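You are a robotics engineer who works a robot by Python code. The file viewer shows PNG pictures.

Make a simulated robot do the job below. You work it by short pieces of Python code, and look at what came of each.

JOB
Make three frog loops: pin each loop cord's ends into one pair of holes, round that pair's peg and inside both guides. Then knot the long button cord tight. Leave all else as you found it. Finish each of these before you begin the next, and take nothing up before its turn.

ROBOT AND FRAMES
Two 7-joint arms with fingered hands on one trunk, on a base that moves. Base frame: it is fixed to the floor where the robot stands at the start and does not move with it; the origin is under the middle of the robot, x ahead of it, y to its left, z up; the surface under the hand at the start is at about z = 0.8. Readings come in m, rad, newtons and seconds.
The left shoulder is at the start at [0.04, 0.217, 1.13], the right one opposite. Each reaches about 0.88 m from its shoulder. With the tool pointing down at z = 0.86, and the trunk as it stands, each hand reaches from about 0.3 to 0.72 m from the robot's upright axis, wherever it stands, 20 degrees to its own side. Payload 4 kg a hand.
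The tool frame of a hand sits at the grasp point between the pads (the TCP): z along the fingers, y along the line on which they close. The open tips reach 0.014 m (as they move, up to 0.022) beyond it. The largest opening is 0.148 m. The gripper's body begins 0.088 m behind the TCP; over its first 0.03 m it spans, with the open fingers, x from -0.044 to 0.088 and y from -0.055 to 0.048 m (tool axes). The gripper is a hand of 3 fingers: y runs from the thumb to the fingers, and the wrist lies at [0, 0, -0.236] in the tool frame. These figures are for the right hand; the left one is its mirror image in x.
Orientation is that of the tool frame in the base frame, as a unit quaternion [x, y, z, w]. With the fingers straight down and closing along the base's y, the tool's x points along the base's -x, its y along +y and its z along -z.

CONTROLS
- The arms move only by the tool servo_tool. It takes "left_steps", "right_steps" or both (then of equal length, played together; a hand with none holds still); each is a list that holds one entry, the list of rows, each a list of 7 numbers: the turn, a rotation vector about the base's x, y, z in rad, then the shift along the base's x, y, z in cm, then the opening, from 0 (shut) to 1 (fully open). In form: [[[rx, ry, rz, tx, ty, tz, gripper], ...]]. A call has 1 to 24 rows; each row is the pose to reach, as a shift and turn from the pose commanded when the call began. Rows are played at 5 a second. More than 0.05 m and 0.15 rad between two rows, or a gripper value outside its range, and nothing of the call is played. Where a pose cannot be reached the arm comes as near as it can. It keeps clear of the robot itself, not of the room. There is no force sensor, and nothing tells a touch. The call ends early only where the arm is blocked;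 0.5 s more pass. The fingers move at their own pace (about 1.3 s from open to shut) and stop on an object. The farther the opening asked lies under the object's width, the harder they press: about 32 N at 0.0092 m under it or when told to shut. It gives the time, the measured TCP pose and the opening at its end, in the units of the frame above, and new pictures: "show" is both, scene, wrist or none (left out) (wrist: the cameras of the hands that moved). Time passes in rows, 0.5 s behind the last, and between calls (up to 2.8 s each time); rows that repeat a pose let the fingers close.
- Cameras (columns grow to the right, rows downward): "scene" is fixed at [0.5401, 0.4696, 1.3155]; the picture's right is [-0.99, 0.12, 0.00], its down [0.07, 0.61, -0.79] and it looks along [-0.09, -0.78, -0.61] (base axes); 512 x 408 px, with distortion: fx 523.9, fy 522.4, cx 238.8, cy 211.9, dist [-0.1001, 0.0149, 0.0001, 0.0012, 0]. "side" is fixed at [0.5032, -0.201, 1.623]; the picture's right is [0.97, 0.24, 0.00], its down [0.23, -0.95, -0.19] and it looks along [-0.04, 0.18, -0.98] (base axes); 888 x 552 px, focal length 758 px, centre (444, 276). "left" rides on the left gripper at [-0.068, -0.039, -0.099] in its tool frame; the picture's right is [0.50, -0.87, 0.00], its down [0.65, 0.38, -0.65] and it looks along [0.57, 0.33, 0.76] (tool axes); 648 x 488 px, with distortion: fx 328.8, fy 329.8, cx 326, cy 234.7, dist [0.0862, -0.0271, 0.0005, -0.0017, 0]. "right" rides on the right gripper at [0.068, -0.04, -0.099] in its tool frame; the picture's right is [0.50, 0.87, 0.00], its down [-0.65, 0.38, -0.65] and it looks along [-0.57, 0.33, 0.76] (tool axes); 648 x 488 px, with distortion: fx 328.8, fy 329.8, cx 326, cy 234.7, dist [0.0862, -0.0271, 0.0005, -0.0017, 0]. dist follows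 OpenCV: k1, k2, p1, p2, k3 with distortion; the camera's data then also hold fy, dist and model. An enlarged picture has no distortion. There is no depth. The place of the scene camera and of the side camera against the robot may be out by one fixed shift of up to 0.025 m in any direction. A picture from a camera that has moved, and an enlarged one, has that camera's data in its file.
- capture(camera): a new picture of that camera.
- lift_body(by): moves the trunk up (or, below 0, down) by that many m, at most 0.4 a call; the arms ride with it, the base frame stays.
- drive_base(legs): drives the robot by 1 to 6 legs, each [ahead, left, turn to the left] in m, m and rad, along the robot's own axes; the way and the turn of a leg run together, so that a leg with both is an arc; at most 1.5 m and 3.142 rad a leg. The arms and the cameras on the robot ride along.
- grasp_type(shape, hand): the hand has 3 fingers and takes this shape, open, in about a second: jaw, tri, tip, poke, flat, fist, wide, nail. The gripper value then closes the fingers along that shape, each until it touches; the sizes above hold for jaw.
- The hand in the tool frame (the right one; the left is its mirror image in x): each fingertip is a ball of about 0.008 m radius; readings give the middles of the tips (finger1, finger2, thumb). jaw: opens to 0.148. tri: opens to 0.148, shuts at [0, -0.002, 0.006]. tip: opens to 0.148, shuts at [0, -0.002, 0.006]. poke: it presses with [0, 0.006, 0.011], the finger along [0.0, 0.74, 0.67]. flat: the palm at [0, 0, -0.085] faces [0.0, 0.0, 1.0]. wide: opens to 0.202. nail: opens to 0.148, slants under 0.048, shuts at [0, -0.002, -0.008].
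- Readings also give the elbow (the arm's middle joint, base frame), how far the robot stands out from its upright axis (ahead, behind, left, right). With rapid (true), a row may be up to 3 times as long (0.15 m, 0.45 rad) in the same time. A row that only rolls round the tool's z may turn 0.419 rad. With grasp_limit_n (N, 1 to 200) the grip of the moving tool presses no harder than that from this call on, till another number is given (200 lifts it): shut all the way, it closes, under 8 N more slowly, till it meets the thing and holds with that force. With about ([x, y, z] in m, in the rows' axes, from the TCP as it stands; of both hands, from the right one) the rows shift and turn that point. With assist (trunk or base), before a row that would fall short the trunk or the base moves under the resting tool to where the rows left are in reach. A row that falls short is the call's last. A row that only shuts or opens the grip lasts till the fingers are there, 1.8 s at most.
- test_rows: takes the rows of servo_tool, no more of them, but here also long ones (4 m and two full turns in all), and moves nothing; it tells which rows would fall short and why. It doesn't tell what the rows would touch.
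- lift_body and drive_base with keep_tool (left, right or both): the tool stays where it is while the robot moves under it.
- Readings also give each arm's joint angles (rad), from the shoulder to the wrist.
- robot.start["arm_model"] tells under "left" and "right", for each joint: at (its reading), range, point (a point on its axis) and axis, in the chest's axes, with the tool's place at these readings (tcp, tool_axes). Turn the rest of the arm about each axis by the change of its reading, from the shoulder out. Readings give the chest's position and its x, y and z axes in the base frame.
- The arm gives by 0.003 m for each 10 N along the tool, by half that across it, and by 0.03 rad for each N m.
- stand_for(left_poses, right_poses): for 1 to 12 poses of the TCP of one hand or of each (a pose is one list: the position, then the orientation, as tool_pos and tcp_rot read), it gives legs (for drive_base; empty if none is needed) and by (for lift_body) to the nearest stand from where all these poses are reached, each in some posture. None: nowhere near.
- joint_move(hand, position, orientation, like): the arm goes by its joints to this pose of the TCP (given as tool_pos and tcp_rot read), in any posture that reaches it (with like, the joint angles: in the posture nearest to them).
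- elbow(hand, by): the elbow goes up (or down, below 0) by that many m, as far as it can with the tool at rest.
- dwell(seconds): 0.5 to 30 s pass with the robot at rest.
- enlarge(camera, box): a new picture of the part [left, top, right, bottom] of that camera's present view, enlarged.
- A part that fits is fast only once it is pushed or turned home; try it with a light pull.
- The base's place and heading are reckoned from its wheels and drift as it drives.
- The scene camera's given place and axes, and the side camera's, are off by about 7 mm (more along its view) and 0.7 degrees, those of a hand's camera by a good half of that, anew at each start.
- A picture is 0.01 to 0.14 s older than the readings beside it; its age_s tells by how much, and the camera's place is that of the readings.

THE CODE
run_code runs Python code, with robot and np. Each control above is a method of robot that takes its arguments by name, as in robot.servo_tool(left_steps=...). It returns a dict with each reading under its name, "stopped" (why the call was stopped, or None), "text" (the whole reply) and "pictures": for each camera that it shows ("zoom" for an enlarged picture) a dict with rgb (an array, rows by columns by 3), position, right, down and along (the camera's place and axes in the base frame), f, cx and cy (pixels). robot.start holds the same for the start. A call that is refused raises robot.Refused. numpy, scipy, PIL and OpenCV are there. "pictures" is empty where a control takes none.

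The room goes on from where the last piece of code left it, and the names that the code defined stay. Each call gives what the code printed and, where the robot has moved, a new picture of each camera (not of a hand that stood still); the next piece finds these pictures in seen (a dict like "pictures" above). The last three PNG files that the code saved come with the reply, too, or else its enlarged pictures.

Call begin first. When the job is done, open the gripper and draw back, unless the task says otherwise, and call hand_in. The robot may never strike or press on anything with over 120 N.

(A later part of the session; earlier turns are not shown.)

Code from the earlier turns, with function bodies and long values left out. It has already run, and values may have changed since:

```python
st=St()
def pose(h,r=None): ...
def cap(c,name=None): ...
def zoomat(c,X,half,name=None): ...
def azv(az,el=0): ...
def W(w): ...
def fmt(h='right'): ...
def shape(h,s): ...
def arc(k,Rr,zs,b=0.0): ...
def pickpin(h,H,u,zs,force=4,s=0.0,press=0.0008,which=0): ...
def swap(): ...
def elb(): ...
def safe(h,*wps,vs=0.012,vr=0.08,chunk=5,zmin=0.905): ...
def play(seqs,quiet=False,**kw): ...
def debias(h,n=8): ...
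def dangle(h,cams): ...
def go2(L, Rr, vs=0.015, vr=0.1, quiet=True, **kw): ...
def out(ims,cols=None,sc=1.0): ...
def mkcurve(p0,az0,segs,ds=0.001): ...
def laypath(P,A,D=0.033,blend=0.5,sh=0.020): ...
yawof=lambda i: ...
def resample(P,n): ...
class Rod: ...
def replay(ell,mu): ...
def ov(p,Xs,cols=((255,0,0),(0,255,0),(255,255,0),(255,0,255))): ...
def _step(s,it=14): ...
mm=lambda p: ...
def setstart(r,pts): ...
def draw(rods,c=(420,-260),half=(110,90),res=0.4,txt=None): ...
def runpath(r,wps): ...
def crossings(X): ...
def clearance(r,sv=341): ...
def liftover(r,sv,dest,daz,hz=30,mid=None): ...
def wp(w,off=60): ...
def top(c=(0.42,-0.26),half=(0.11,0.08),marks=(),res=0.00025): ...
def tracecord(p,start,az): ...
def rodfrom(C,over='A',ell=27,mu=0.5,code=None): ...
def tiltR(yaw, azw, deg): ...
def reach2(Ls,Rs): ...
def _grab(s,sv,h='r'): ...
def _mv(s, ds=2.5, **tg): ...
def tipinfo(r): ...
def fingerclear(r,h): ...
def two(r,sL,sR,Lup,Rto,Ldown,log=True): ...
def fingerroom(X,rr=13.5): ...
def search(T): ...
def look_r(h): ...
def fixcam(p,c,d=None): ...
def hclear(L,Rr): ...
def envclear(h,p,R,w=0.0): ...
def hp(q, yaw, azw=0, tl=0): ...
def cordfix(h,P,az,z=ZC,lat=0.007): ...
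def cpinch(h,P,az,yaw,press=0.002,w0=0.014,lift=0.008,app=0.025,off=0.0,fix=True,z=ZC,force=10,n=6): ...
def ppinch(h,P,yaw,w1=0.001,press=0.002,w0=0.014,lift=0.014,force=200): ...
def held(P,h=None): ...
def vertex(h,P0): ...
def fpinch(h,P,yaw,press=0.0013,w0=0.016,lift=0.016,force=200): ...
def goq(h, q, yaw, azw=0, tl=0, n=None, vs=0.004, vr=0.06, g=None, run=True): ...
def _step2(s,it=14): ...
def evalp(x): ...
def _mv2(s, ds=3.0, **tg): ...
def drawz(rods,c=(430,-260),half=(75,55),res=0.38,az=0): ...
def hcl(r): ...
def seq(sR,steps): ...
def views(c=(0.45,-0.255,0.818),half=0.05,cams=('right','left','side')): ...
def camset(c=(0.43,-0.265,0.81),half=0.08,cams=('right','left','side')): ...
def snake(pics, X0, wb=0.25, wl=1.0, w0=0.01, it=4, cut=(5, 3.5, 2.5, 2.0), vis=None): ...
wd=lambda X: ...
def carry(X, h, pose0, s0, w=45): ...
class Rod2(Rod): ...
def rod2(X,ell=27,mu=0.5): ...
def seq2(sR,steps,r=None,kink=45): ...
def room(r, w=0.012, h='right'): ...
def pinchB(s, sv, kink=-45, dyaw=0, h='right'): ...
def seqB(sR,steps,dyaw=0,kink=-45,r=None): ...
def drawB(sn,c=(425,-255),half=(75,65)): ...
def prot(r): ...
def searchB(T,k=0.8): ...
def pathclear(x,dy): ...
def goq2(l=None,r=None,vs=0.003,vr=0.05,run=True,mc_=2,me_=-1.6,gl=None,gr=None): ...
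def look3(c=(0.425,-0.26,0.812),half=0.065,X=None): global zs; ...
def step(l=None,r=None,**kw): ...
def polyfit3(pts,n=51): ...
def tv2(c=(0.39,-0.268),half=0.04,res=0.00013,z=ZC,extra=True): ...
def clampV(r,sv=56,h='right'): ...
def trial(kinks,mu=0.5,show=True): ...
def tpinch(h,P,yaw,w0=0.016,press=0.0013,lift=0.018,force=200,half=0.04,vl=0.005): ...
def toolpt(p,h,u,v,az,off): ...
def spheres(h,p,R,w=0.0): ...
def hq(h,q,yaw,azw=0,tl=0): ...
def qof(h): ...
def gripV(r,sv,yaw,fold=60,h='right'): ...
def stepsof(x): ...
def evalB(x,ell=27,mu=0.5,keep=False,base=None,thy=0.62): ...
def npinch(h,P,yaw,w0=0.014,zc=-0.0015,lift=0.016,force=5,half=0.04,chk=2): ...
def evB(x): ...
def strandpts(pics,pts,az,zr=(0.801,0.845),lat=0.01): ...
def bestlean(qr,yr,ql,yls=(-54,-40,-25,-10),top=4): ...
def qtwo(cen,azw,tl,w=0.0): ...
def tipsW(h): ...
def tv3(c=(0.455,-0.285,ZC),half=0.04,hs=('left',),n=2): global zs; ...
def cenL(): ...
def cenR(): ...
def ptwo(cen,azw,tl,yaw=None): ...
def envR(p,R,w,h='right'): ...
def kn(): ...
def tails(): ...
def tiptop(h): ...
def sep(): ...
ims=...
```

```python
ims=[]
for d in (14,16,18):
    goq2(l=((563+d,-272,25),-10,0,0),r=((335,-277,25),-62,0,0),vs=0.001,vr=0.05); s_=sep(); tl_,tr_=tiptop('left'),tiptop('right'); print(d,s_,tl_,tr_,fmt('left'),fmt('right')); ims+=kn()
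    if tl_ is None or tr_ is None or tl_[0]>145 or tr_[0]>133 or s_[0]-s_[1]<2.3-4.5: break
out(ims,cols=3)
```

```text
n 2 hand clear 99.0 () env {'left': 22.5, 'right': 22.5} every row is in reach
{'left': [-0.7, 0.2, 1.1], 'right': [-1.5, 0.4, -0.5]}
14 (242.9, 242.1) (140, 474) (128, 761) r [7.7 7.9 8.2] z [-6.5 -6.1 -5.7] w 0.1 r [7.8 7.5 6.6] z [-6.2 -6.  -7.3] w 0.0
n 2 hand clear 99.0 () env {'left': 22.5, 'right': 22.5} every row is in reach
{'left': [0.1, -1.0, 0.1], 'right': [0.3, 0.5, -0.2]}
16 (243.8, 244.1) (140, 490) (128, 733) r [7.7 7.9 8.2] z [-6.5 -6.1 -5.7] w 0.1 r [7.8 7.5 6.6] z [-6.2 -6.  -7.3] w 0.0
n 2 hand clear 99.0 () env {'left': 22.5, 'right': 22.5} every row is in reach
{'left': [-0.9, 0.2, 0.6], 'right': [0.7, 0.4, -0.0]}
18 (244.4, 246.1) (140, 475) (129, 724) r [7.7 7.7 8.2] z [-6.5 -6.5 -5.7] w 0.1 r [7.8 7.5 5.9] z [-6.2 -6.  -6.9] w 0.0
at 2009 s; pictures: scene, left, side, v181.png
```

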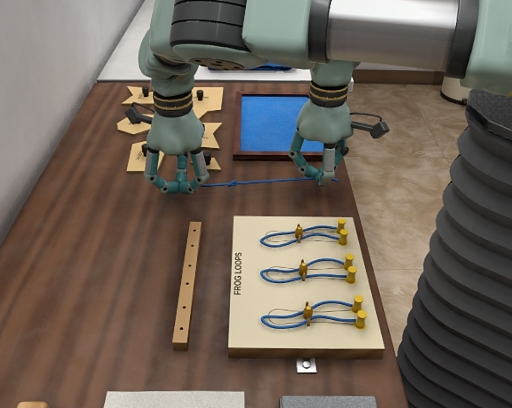

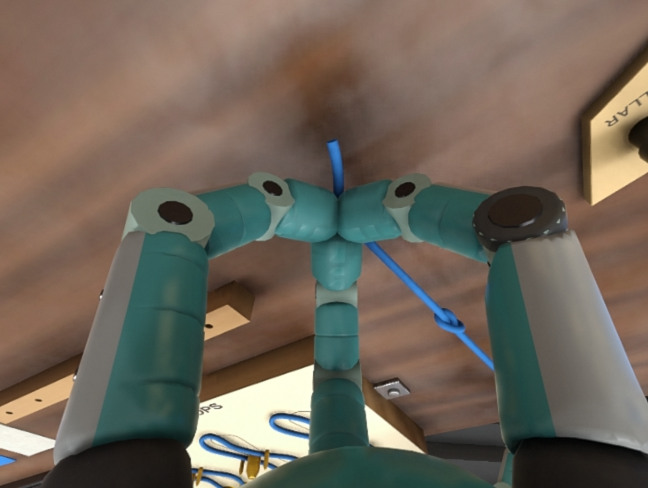

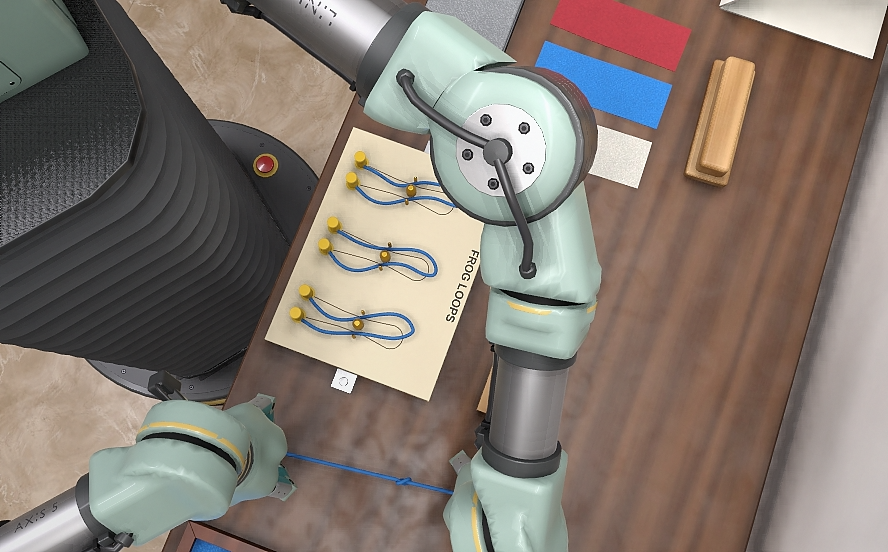

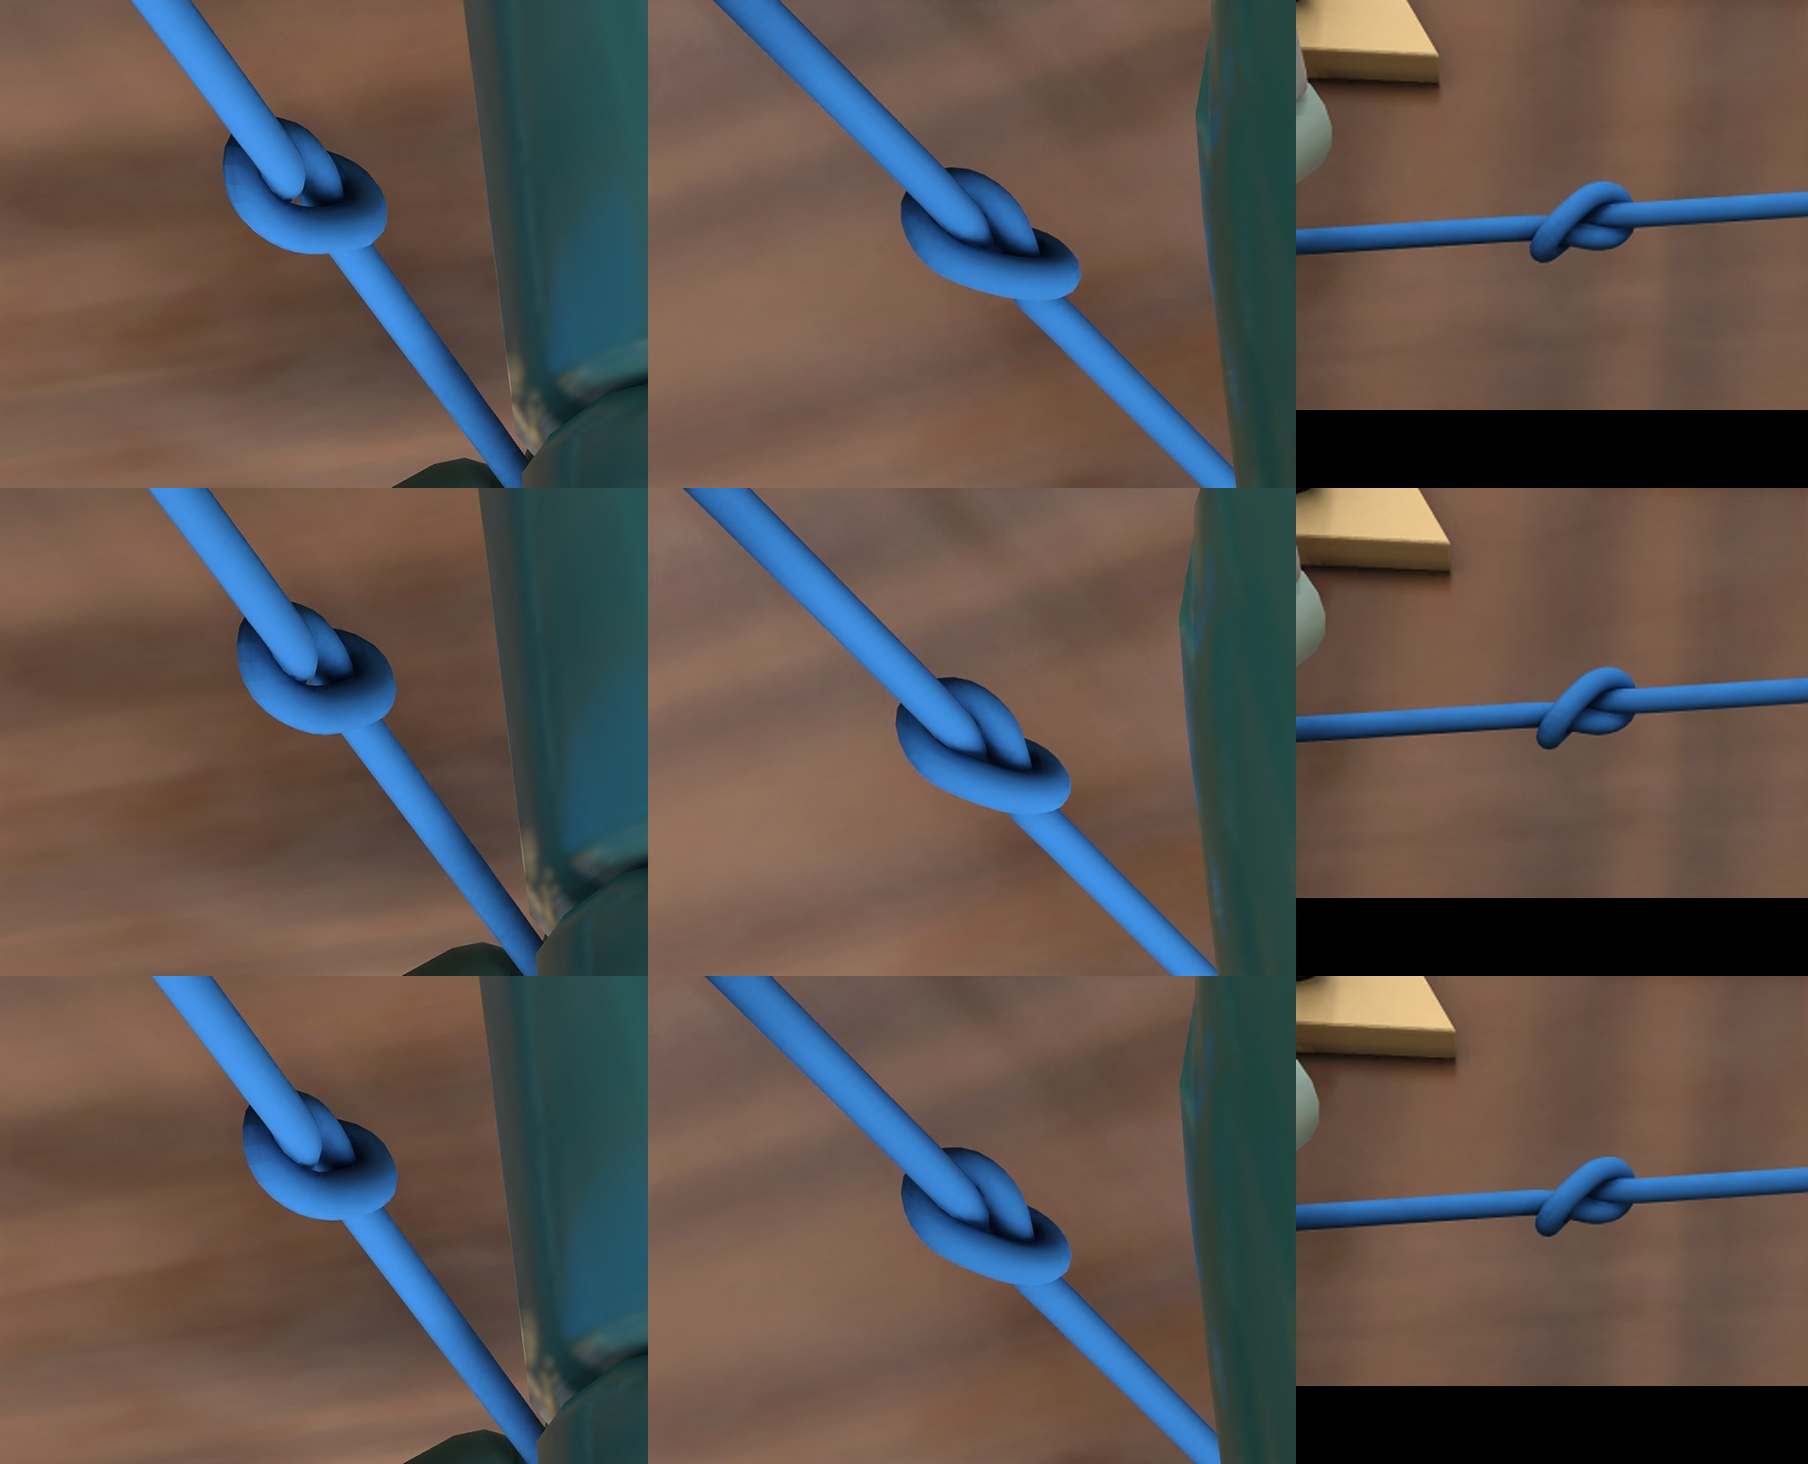

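```python
robot.dwell(seconds=1.5); a=kn()
goq2(l=((563+10,-272,25),-10,0,0),r=((335,-277,25),-62,0,0),vs=0.001,vr=0.05); print(sep())
robot.dwell(seconds=1.5); b=kn()
out(a+b,cols=3)
```

```text
n 8 hand clear 99.0 () env {'left': 22.5, 'right': 22.5} every row is in reach
{'left': [1.6, -0.2, 0.6], 'right': [-0.6, -0.5, -0.7]}
(240.3, 238.1)
at 2014 s; pictures: scene, left, side, v182.png
```

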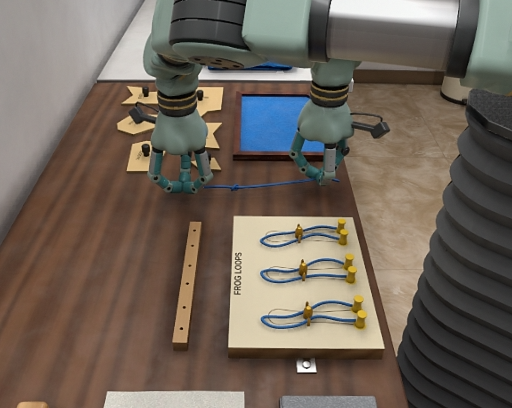

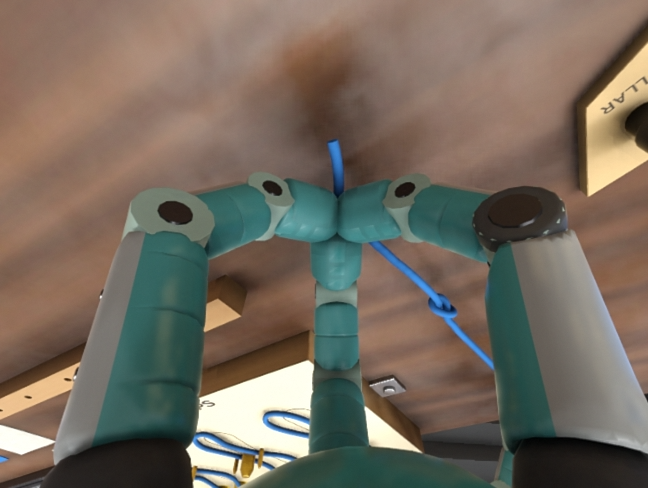

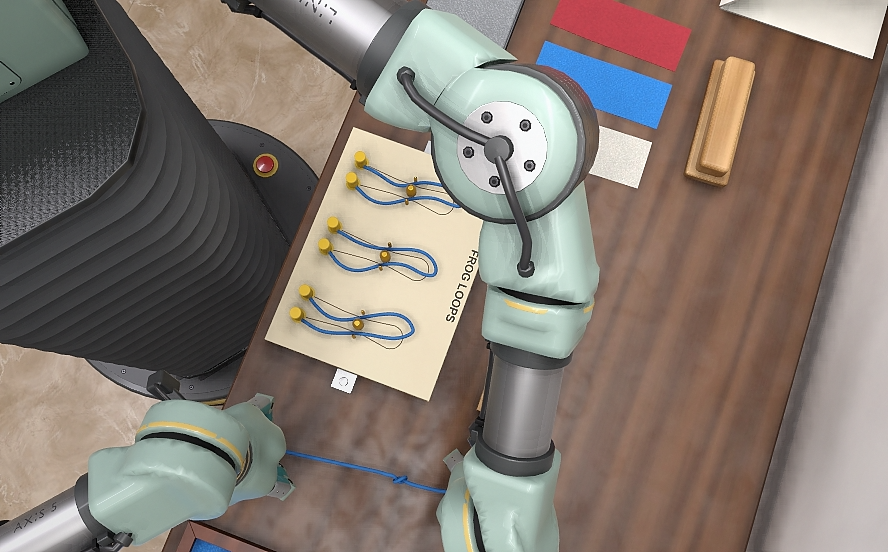

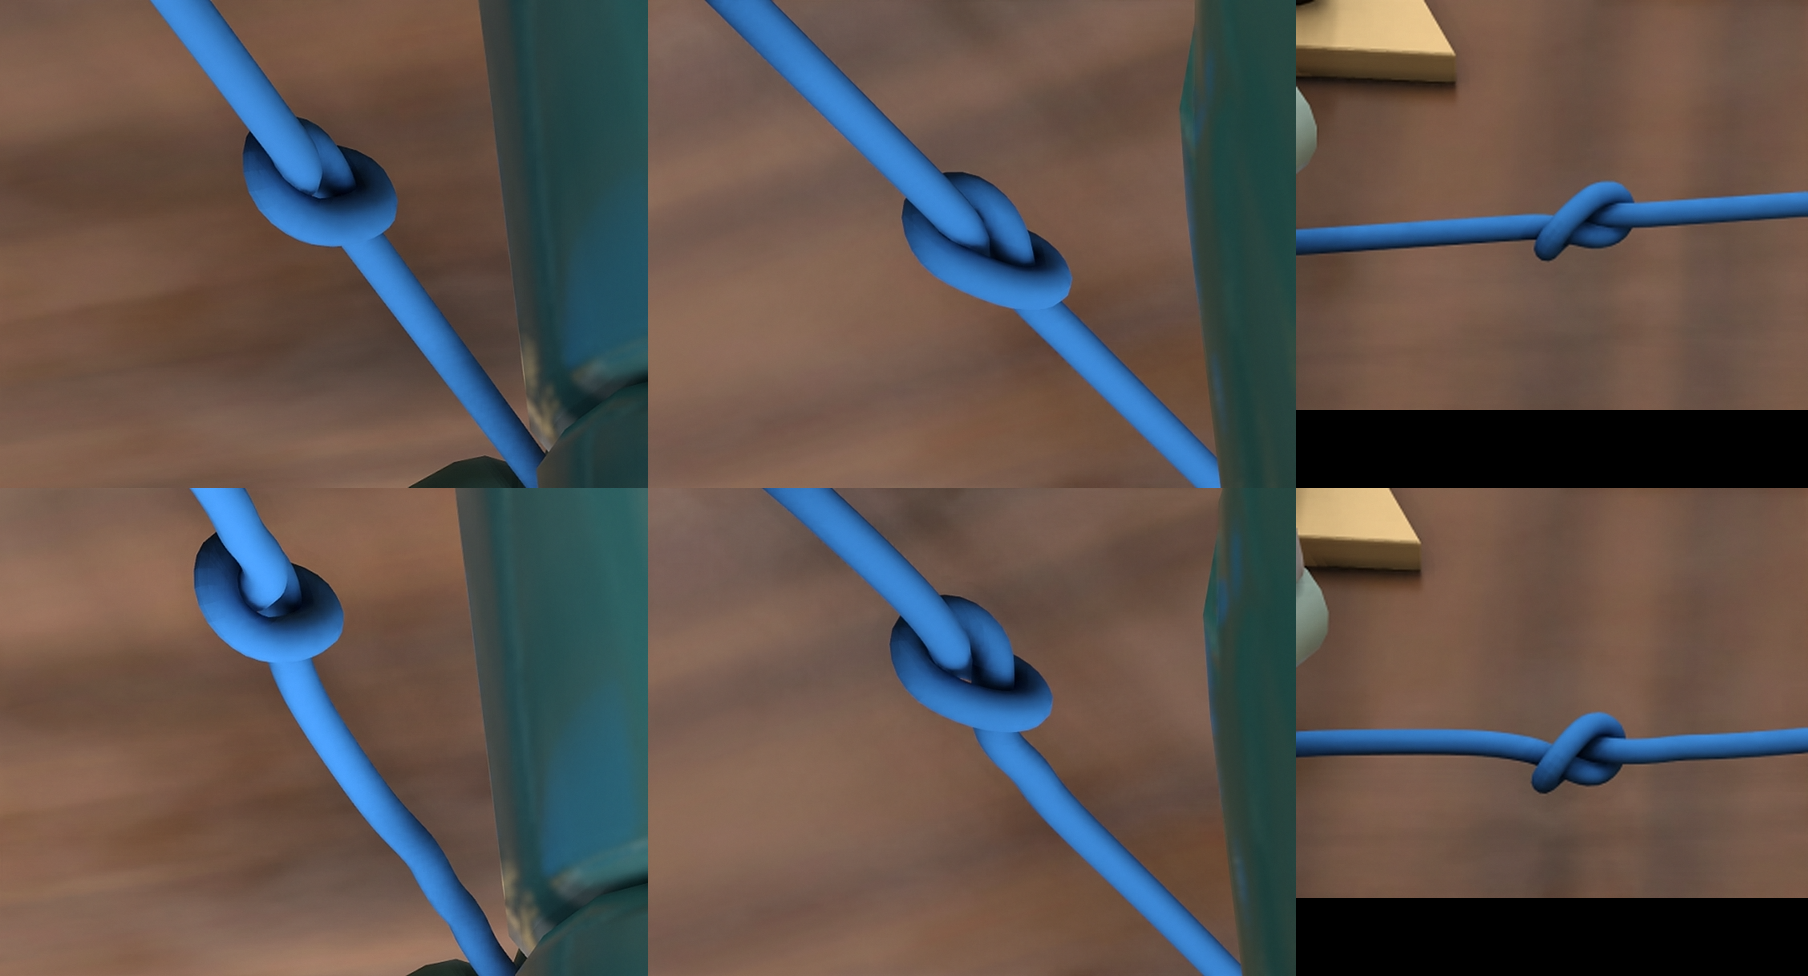

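```python
goq2(l=((589,-268,20),-10,0,0),r=((351,-268,20),-62,0,0),vs=0.004,vr=0.05)
goq2(l=((589,-268,4),-10,0,0),r=((351,-268,4),-62,0,0),vs=0.003,vr=0.05)
play({h:[(*st.cmd[h],W(0.016))]*5 for h in ('left','right')},quiet=True); print(fmt('left'),fmt('right'))
a=[cap('right')['rgb'],cap('left')['rgb']]
goq2(l=((589,-268,45),-10,0,0),r=((351,-268,45),-62,0,0),vs=0.005,vr=0.05)
out(a+[zoomat('scene',wd((470,-268,4)),0.14)['rgb']],cols=3)
```

```text
n 5 hand clear 99.0 () env {'left': 17.5, 'right': 17.5} every row is in reach
{'left': [1.5, -0.5, -0.2], 'right': [-0.7, -0.8, -0.9]}
n 6 hand clear 99.0 () env {'left': 1.5, 'right': 1.5} every row is in reach
{'left': [0.7, -0.3, -0.4], 'right': [-1.4, 1.3, -1.4]}
r [15.9 16.3 15.6] z [-8.2 -8.  -8.3] w 15.6 r [15.6 16.5 15.6] z [-8.2 -8.  -7.4] w 16.9
n 9 hand clear 99.0 () env {'left': 6.1, 'right': 6.1} every row is in reach
{'left': [1.2, 0.0, -0.1], 'right': [-0.6, 0.1, -0.1]}
at 2021 s; pictures: scene, right, left, side, v183.png
```

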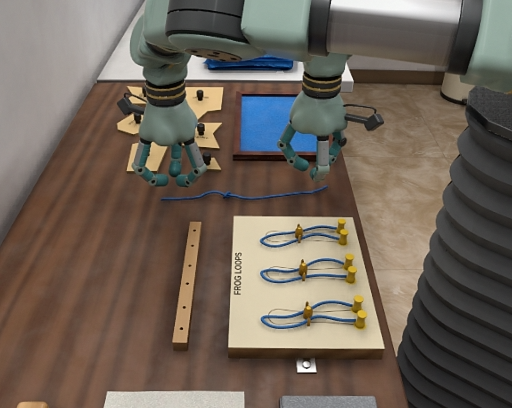

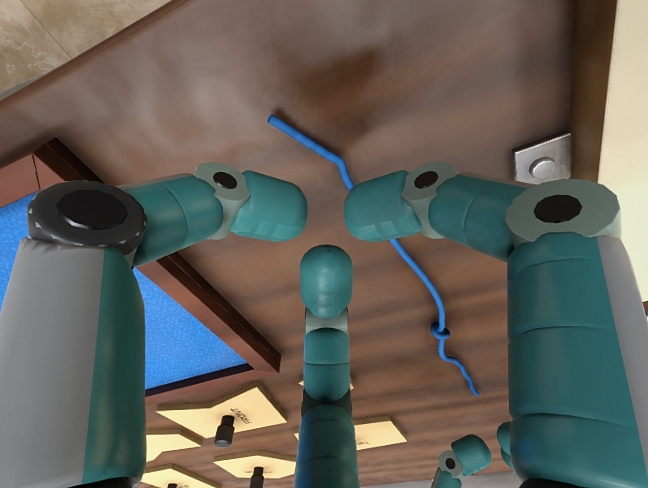

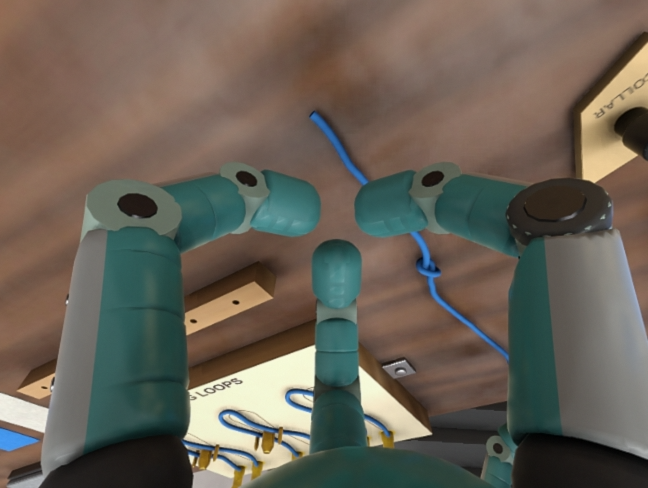

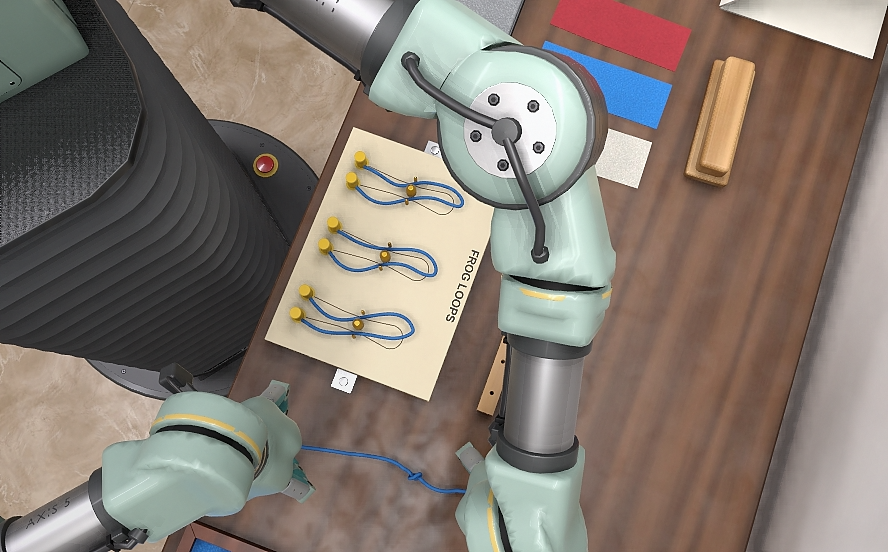

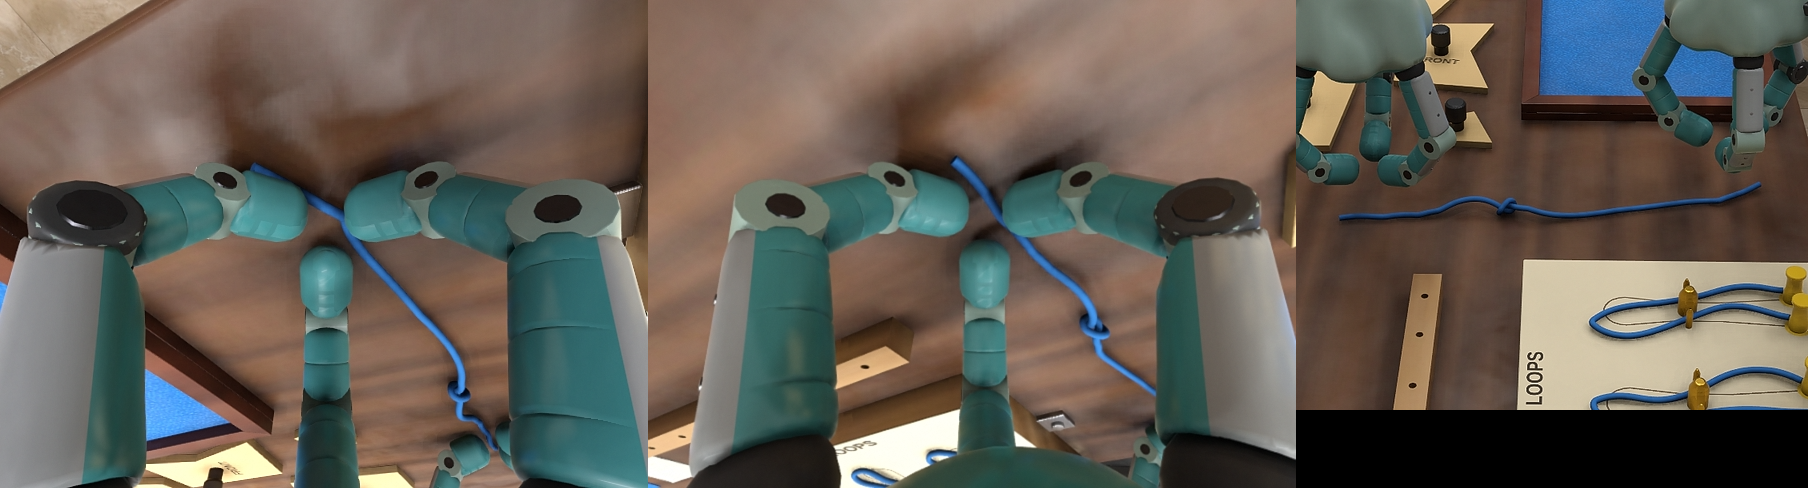

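```python
goq2(l=((575,-240,160),-10,0,0),r=((335,-320,160),-40,0,0),vs=0.015,vr=0.08)
print(st.r['left_elbow'],st.r['right_elbow'])
print(goq2(l=((470,60,200),0,0,0),r=((230,-430,180),-20,0,0),vs=0.02,vr=0.08,run=False))
out([robot.start['pictures']['scene']['rgb'],robot.start['pictures']['side']['rgb']],cols=2)
```

```text
n 9 hand clear 99.0 () env {'left': 55.3, 'right': 55.3} every row is in reach
{'left': [1.6, 1.3, -0.9], 'right': [-0.3, 0.7, 0.6]}
[0.525, 0.0238, 1.2862] [0.0966, -0.468, 1.1711]
n 17 hand clear 99.0 () env {'left': 99, 'right': 99} every row is in reach
None
at 2024 s; pictures: scene, right, left, side, v184.png
```

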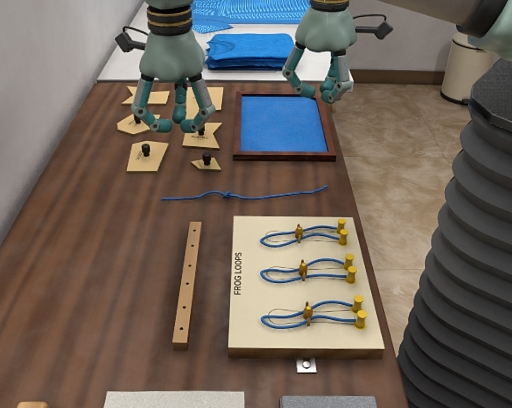

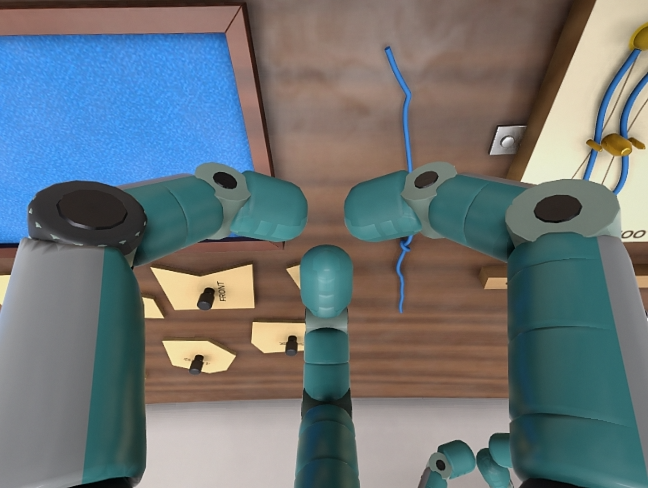

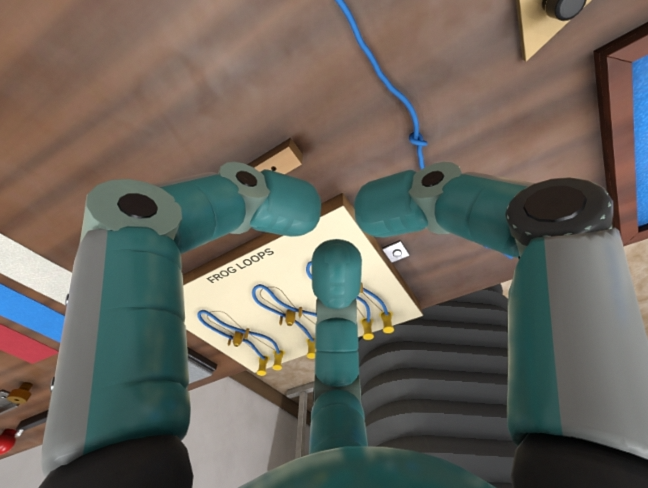

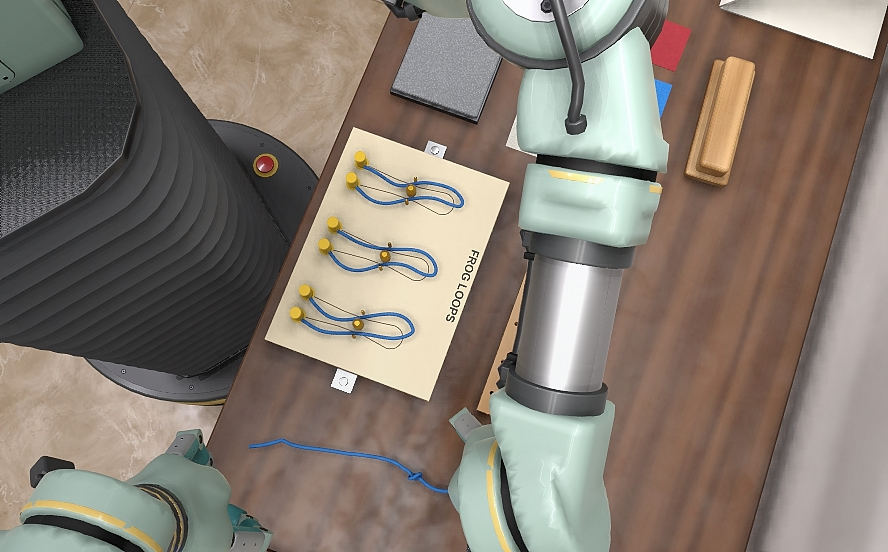

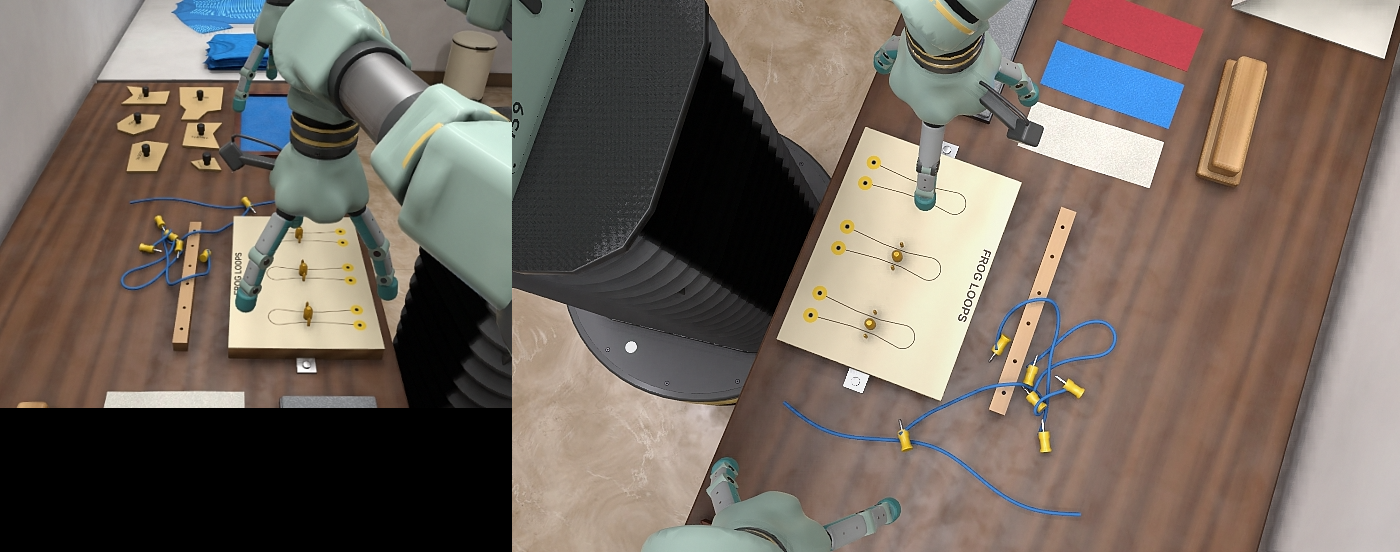

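```python
k0=zoomat('left',wd((506,-268,6)),0.025)['rgb']
goq2(l=((570,-150,190),-10,0,0),r=((290,-370,190),-30,0,0),vs=0.015,vr=0.08)
play({h:[(*st.cmd[h],1.0)]*8 for h in ('left','right')},quiet=True,grasp_limit_n=200); print(fmt('left'),fmt('right'),st.r['left_elbow'])
robot.dwell(seconds=10)
out([k0,zoomat('scene',wd((506,-268,6)),0.025)['rgb'],zoomat('scene',wd((470,-268,4)),0.135)['rgb']],cols=3)
out([zoomat('side',wd((410,-60,25)),0.115)['rgb'],zoomat('scene',wd((400,-60,25)),0.09)['rgb'],zoomat('right',wd((400,-90,25)),0.08)['rgb']],cols=3)
```

```text
n 7 hand clear 99.0 () env {'left': 99, 'right': 99} every row is in reach
{'left': [0.2, 0.1, 0.2], 'right': [0.0, 0.5, 0.6]}
r [81.9 82.3 82.2] z [6.1 5.2 5.6] w 147.3 r [81.6 81.3 82. ] z [6.  6.5 6.3] w 148.2 [0.5304, 0.1209, 1.3075]
scale 0.952
at 2039 s; pictures: scene, right, left, side, v185.png, v186.png
```

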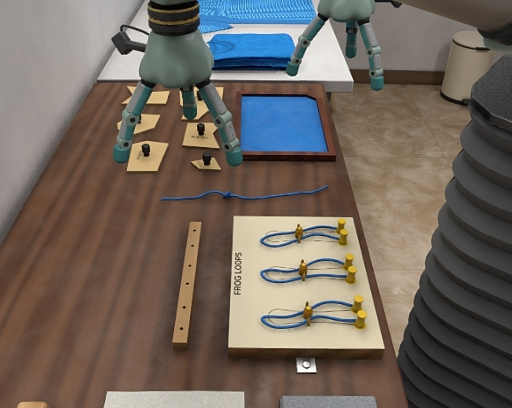

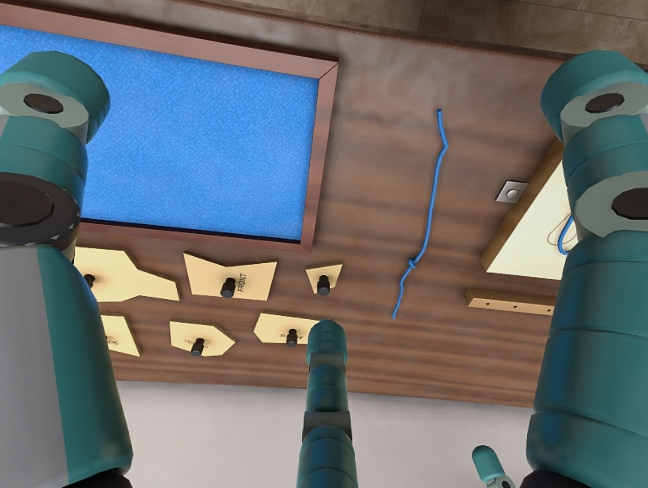

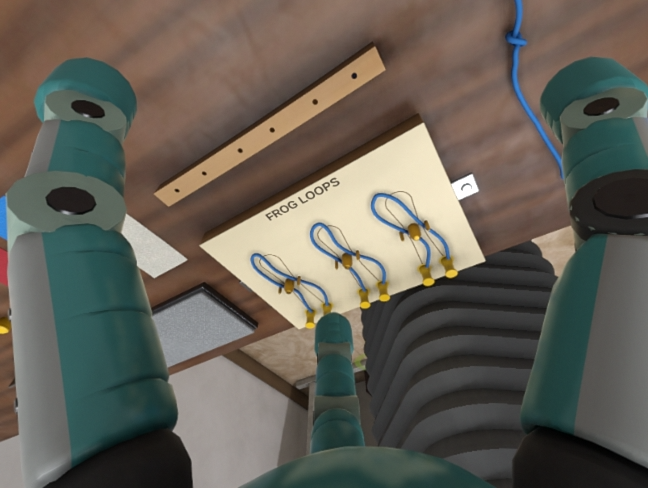

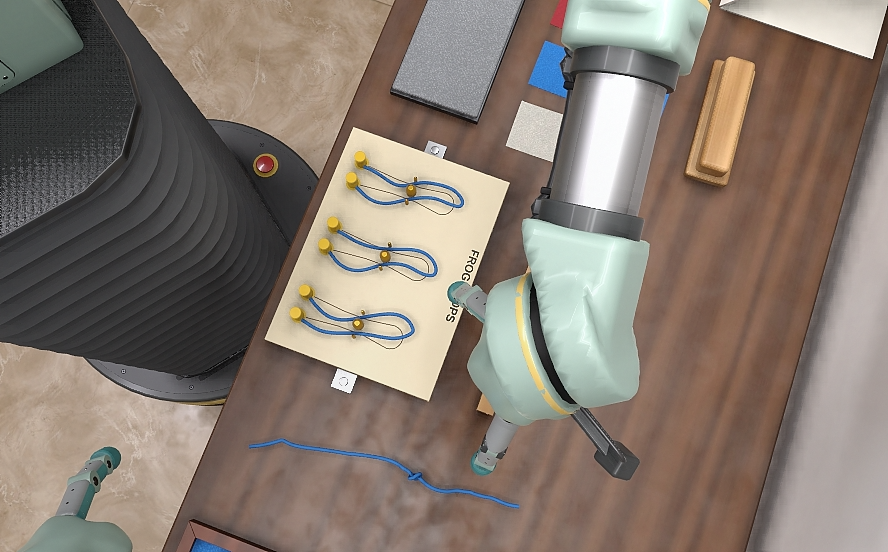

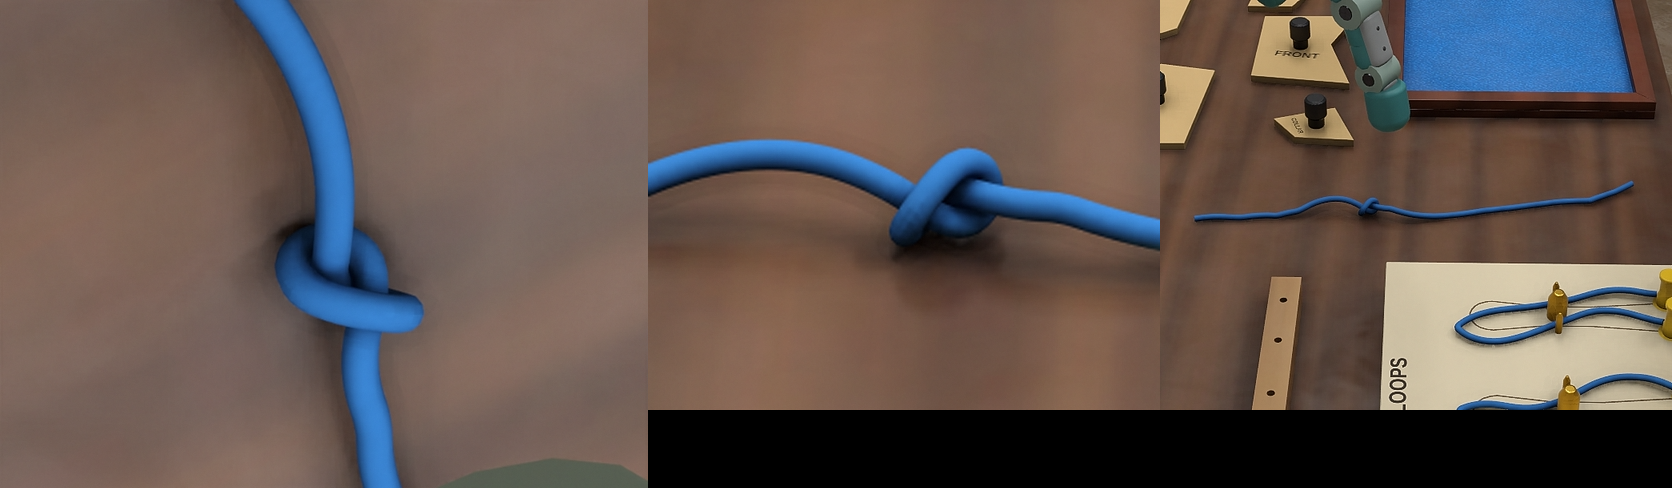

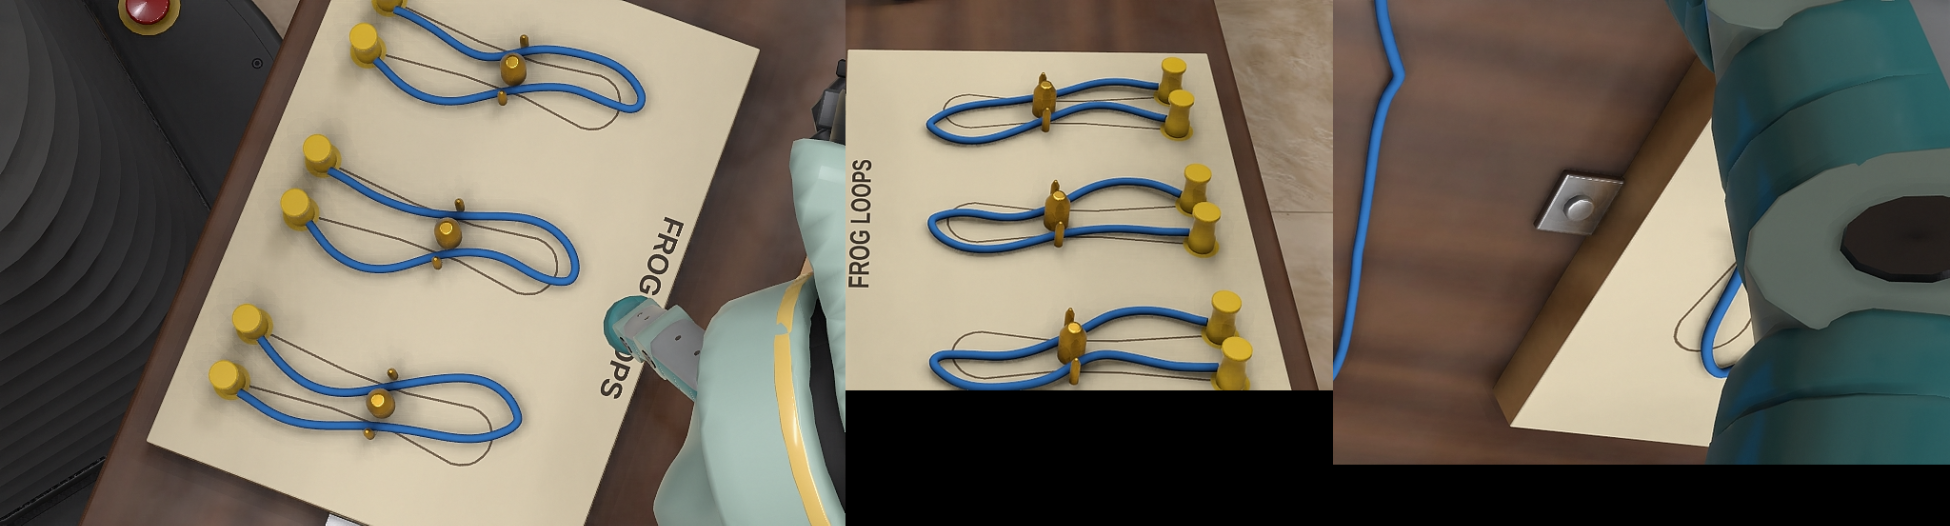

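Request:
hand_in()

```text
Handed in.
```

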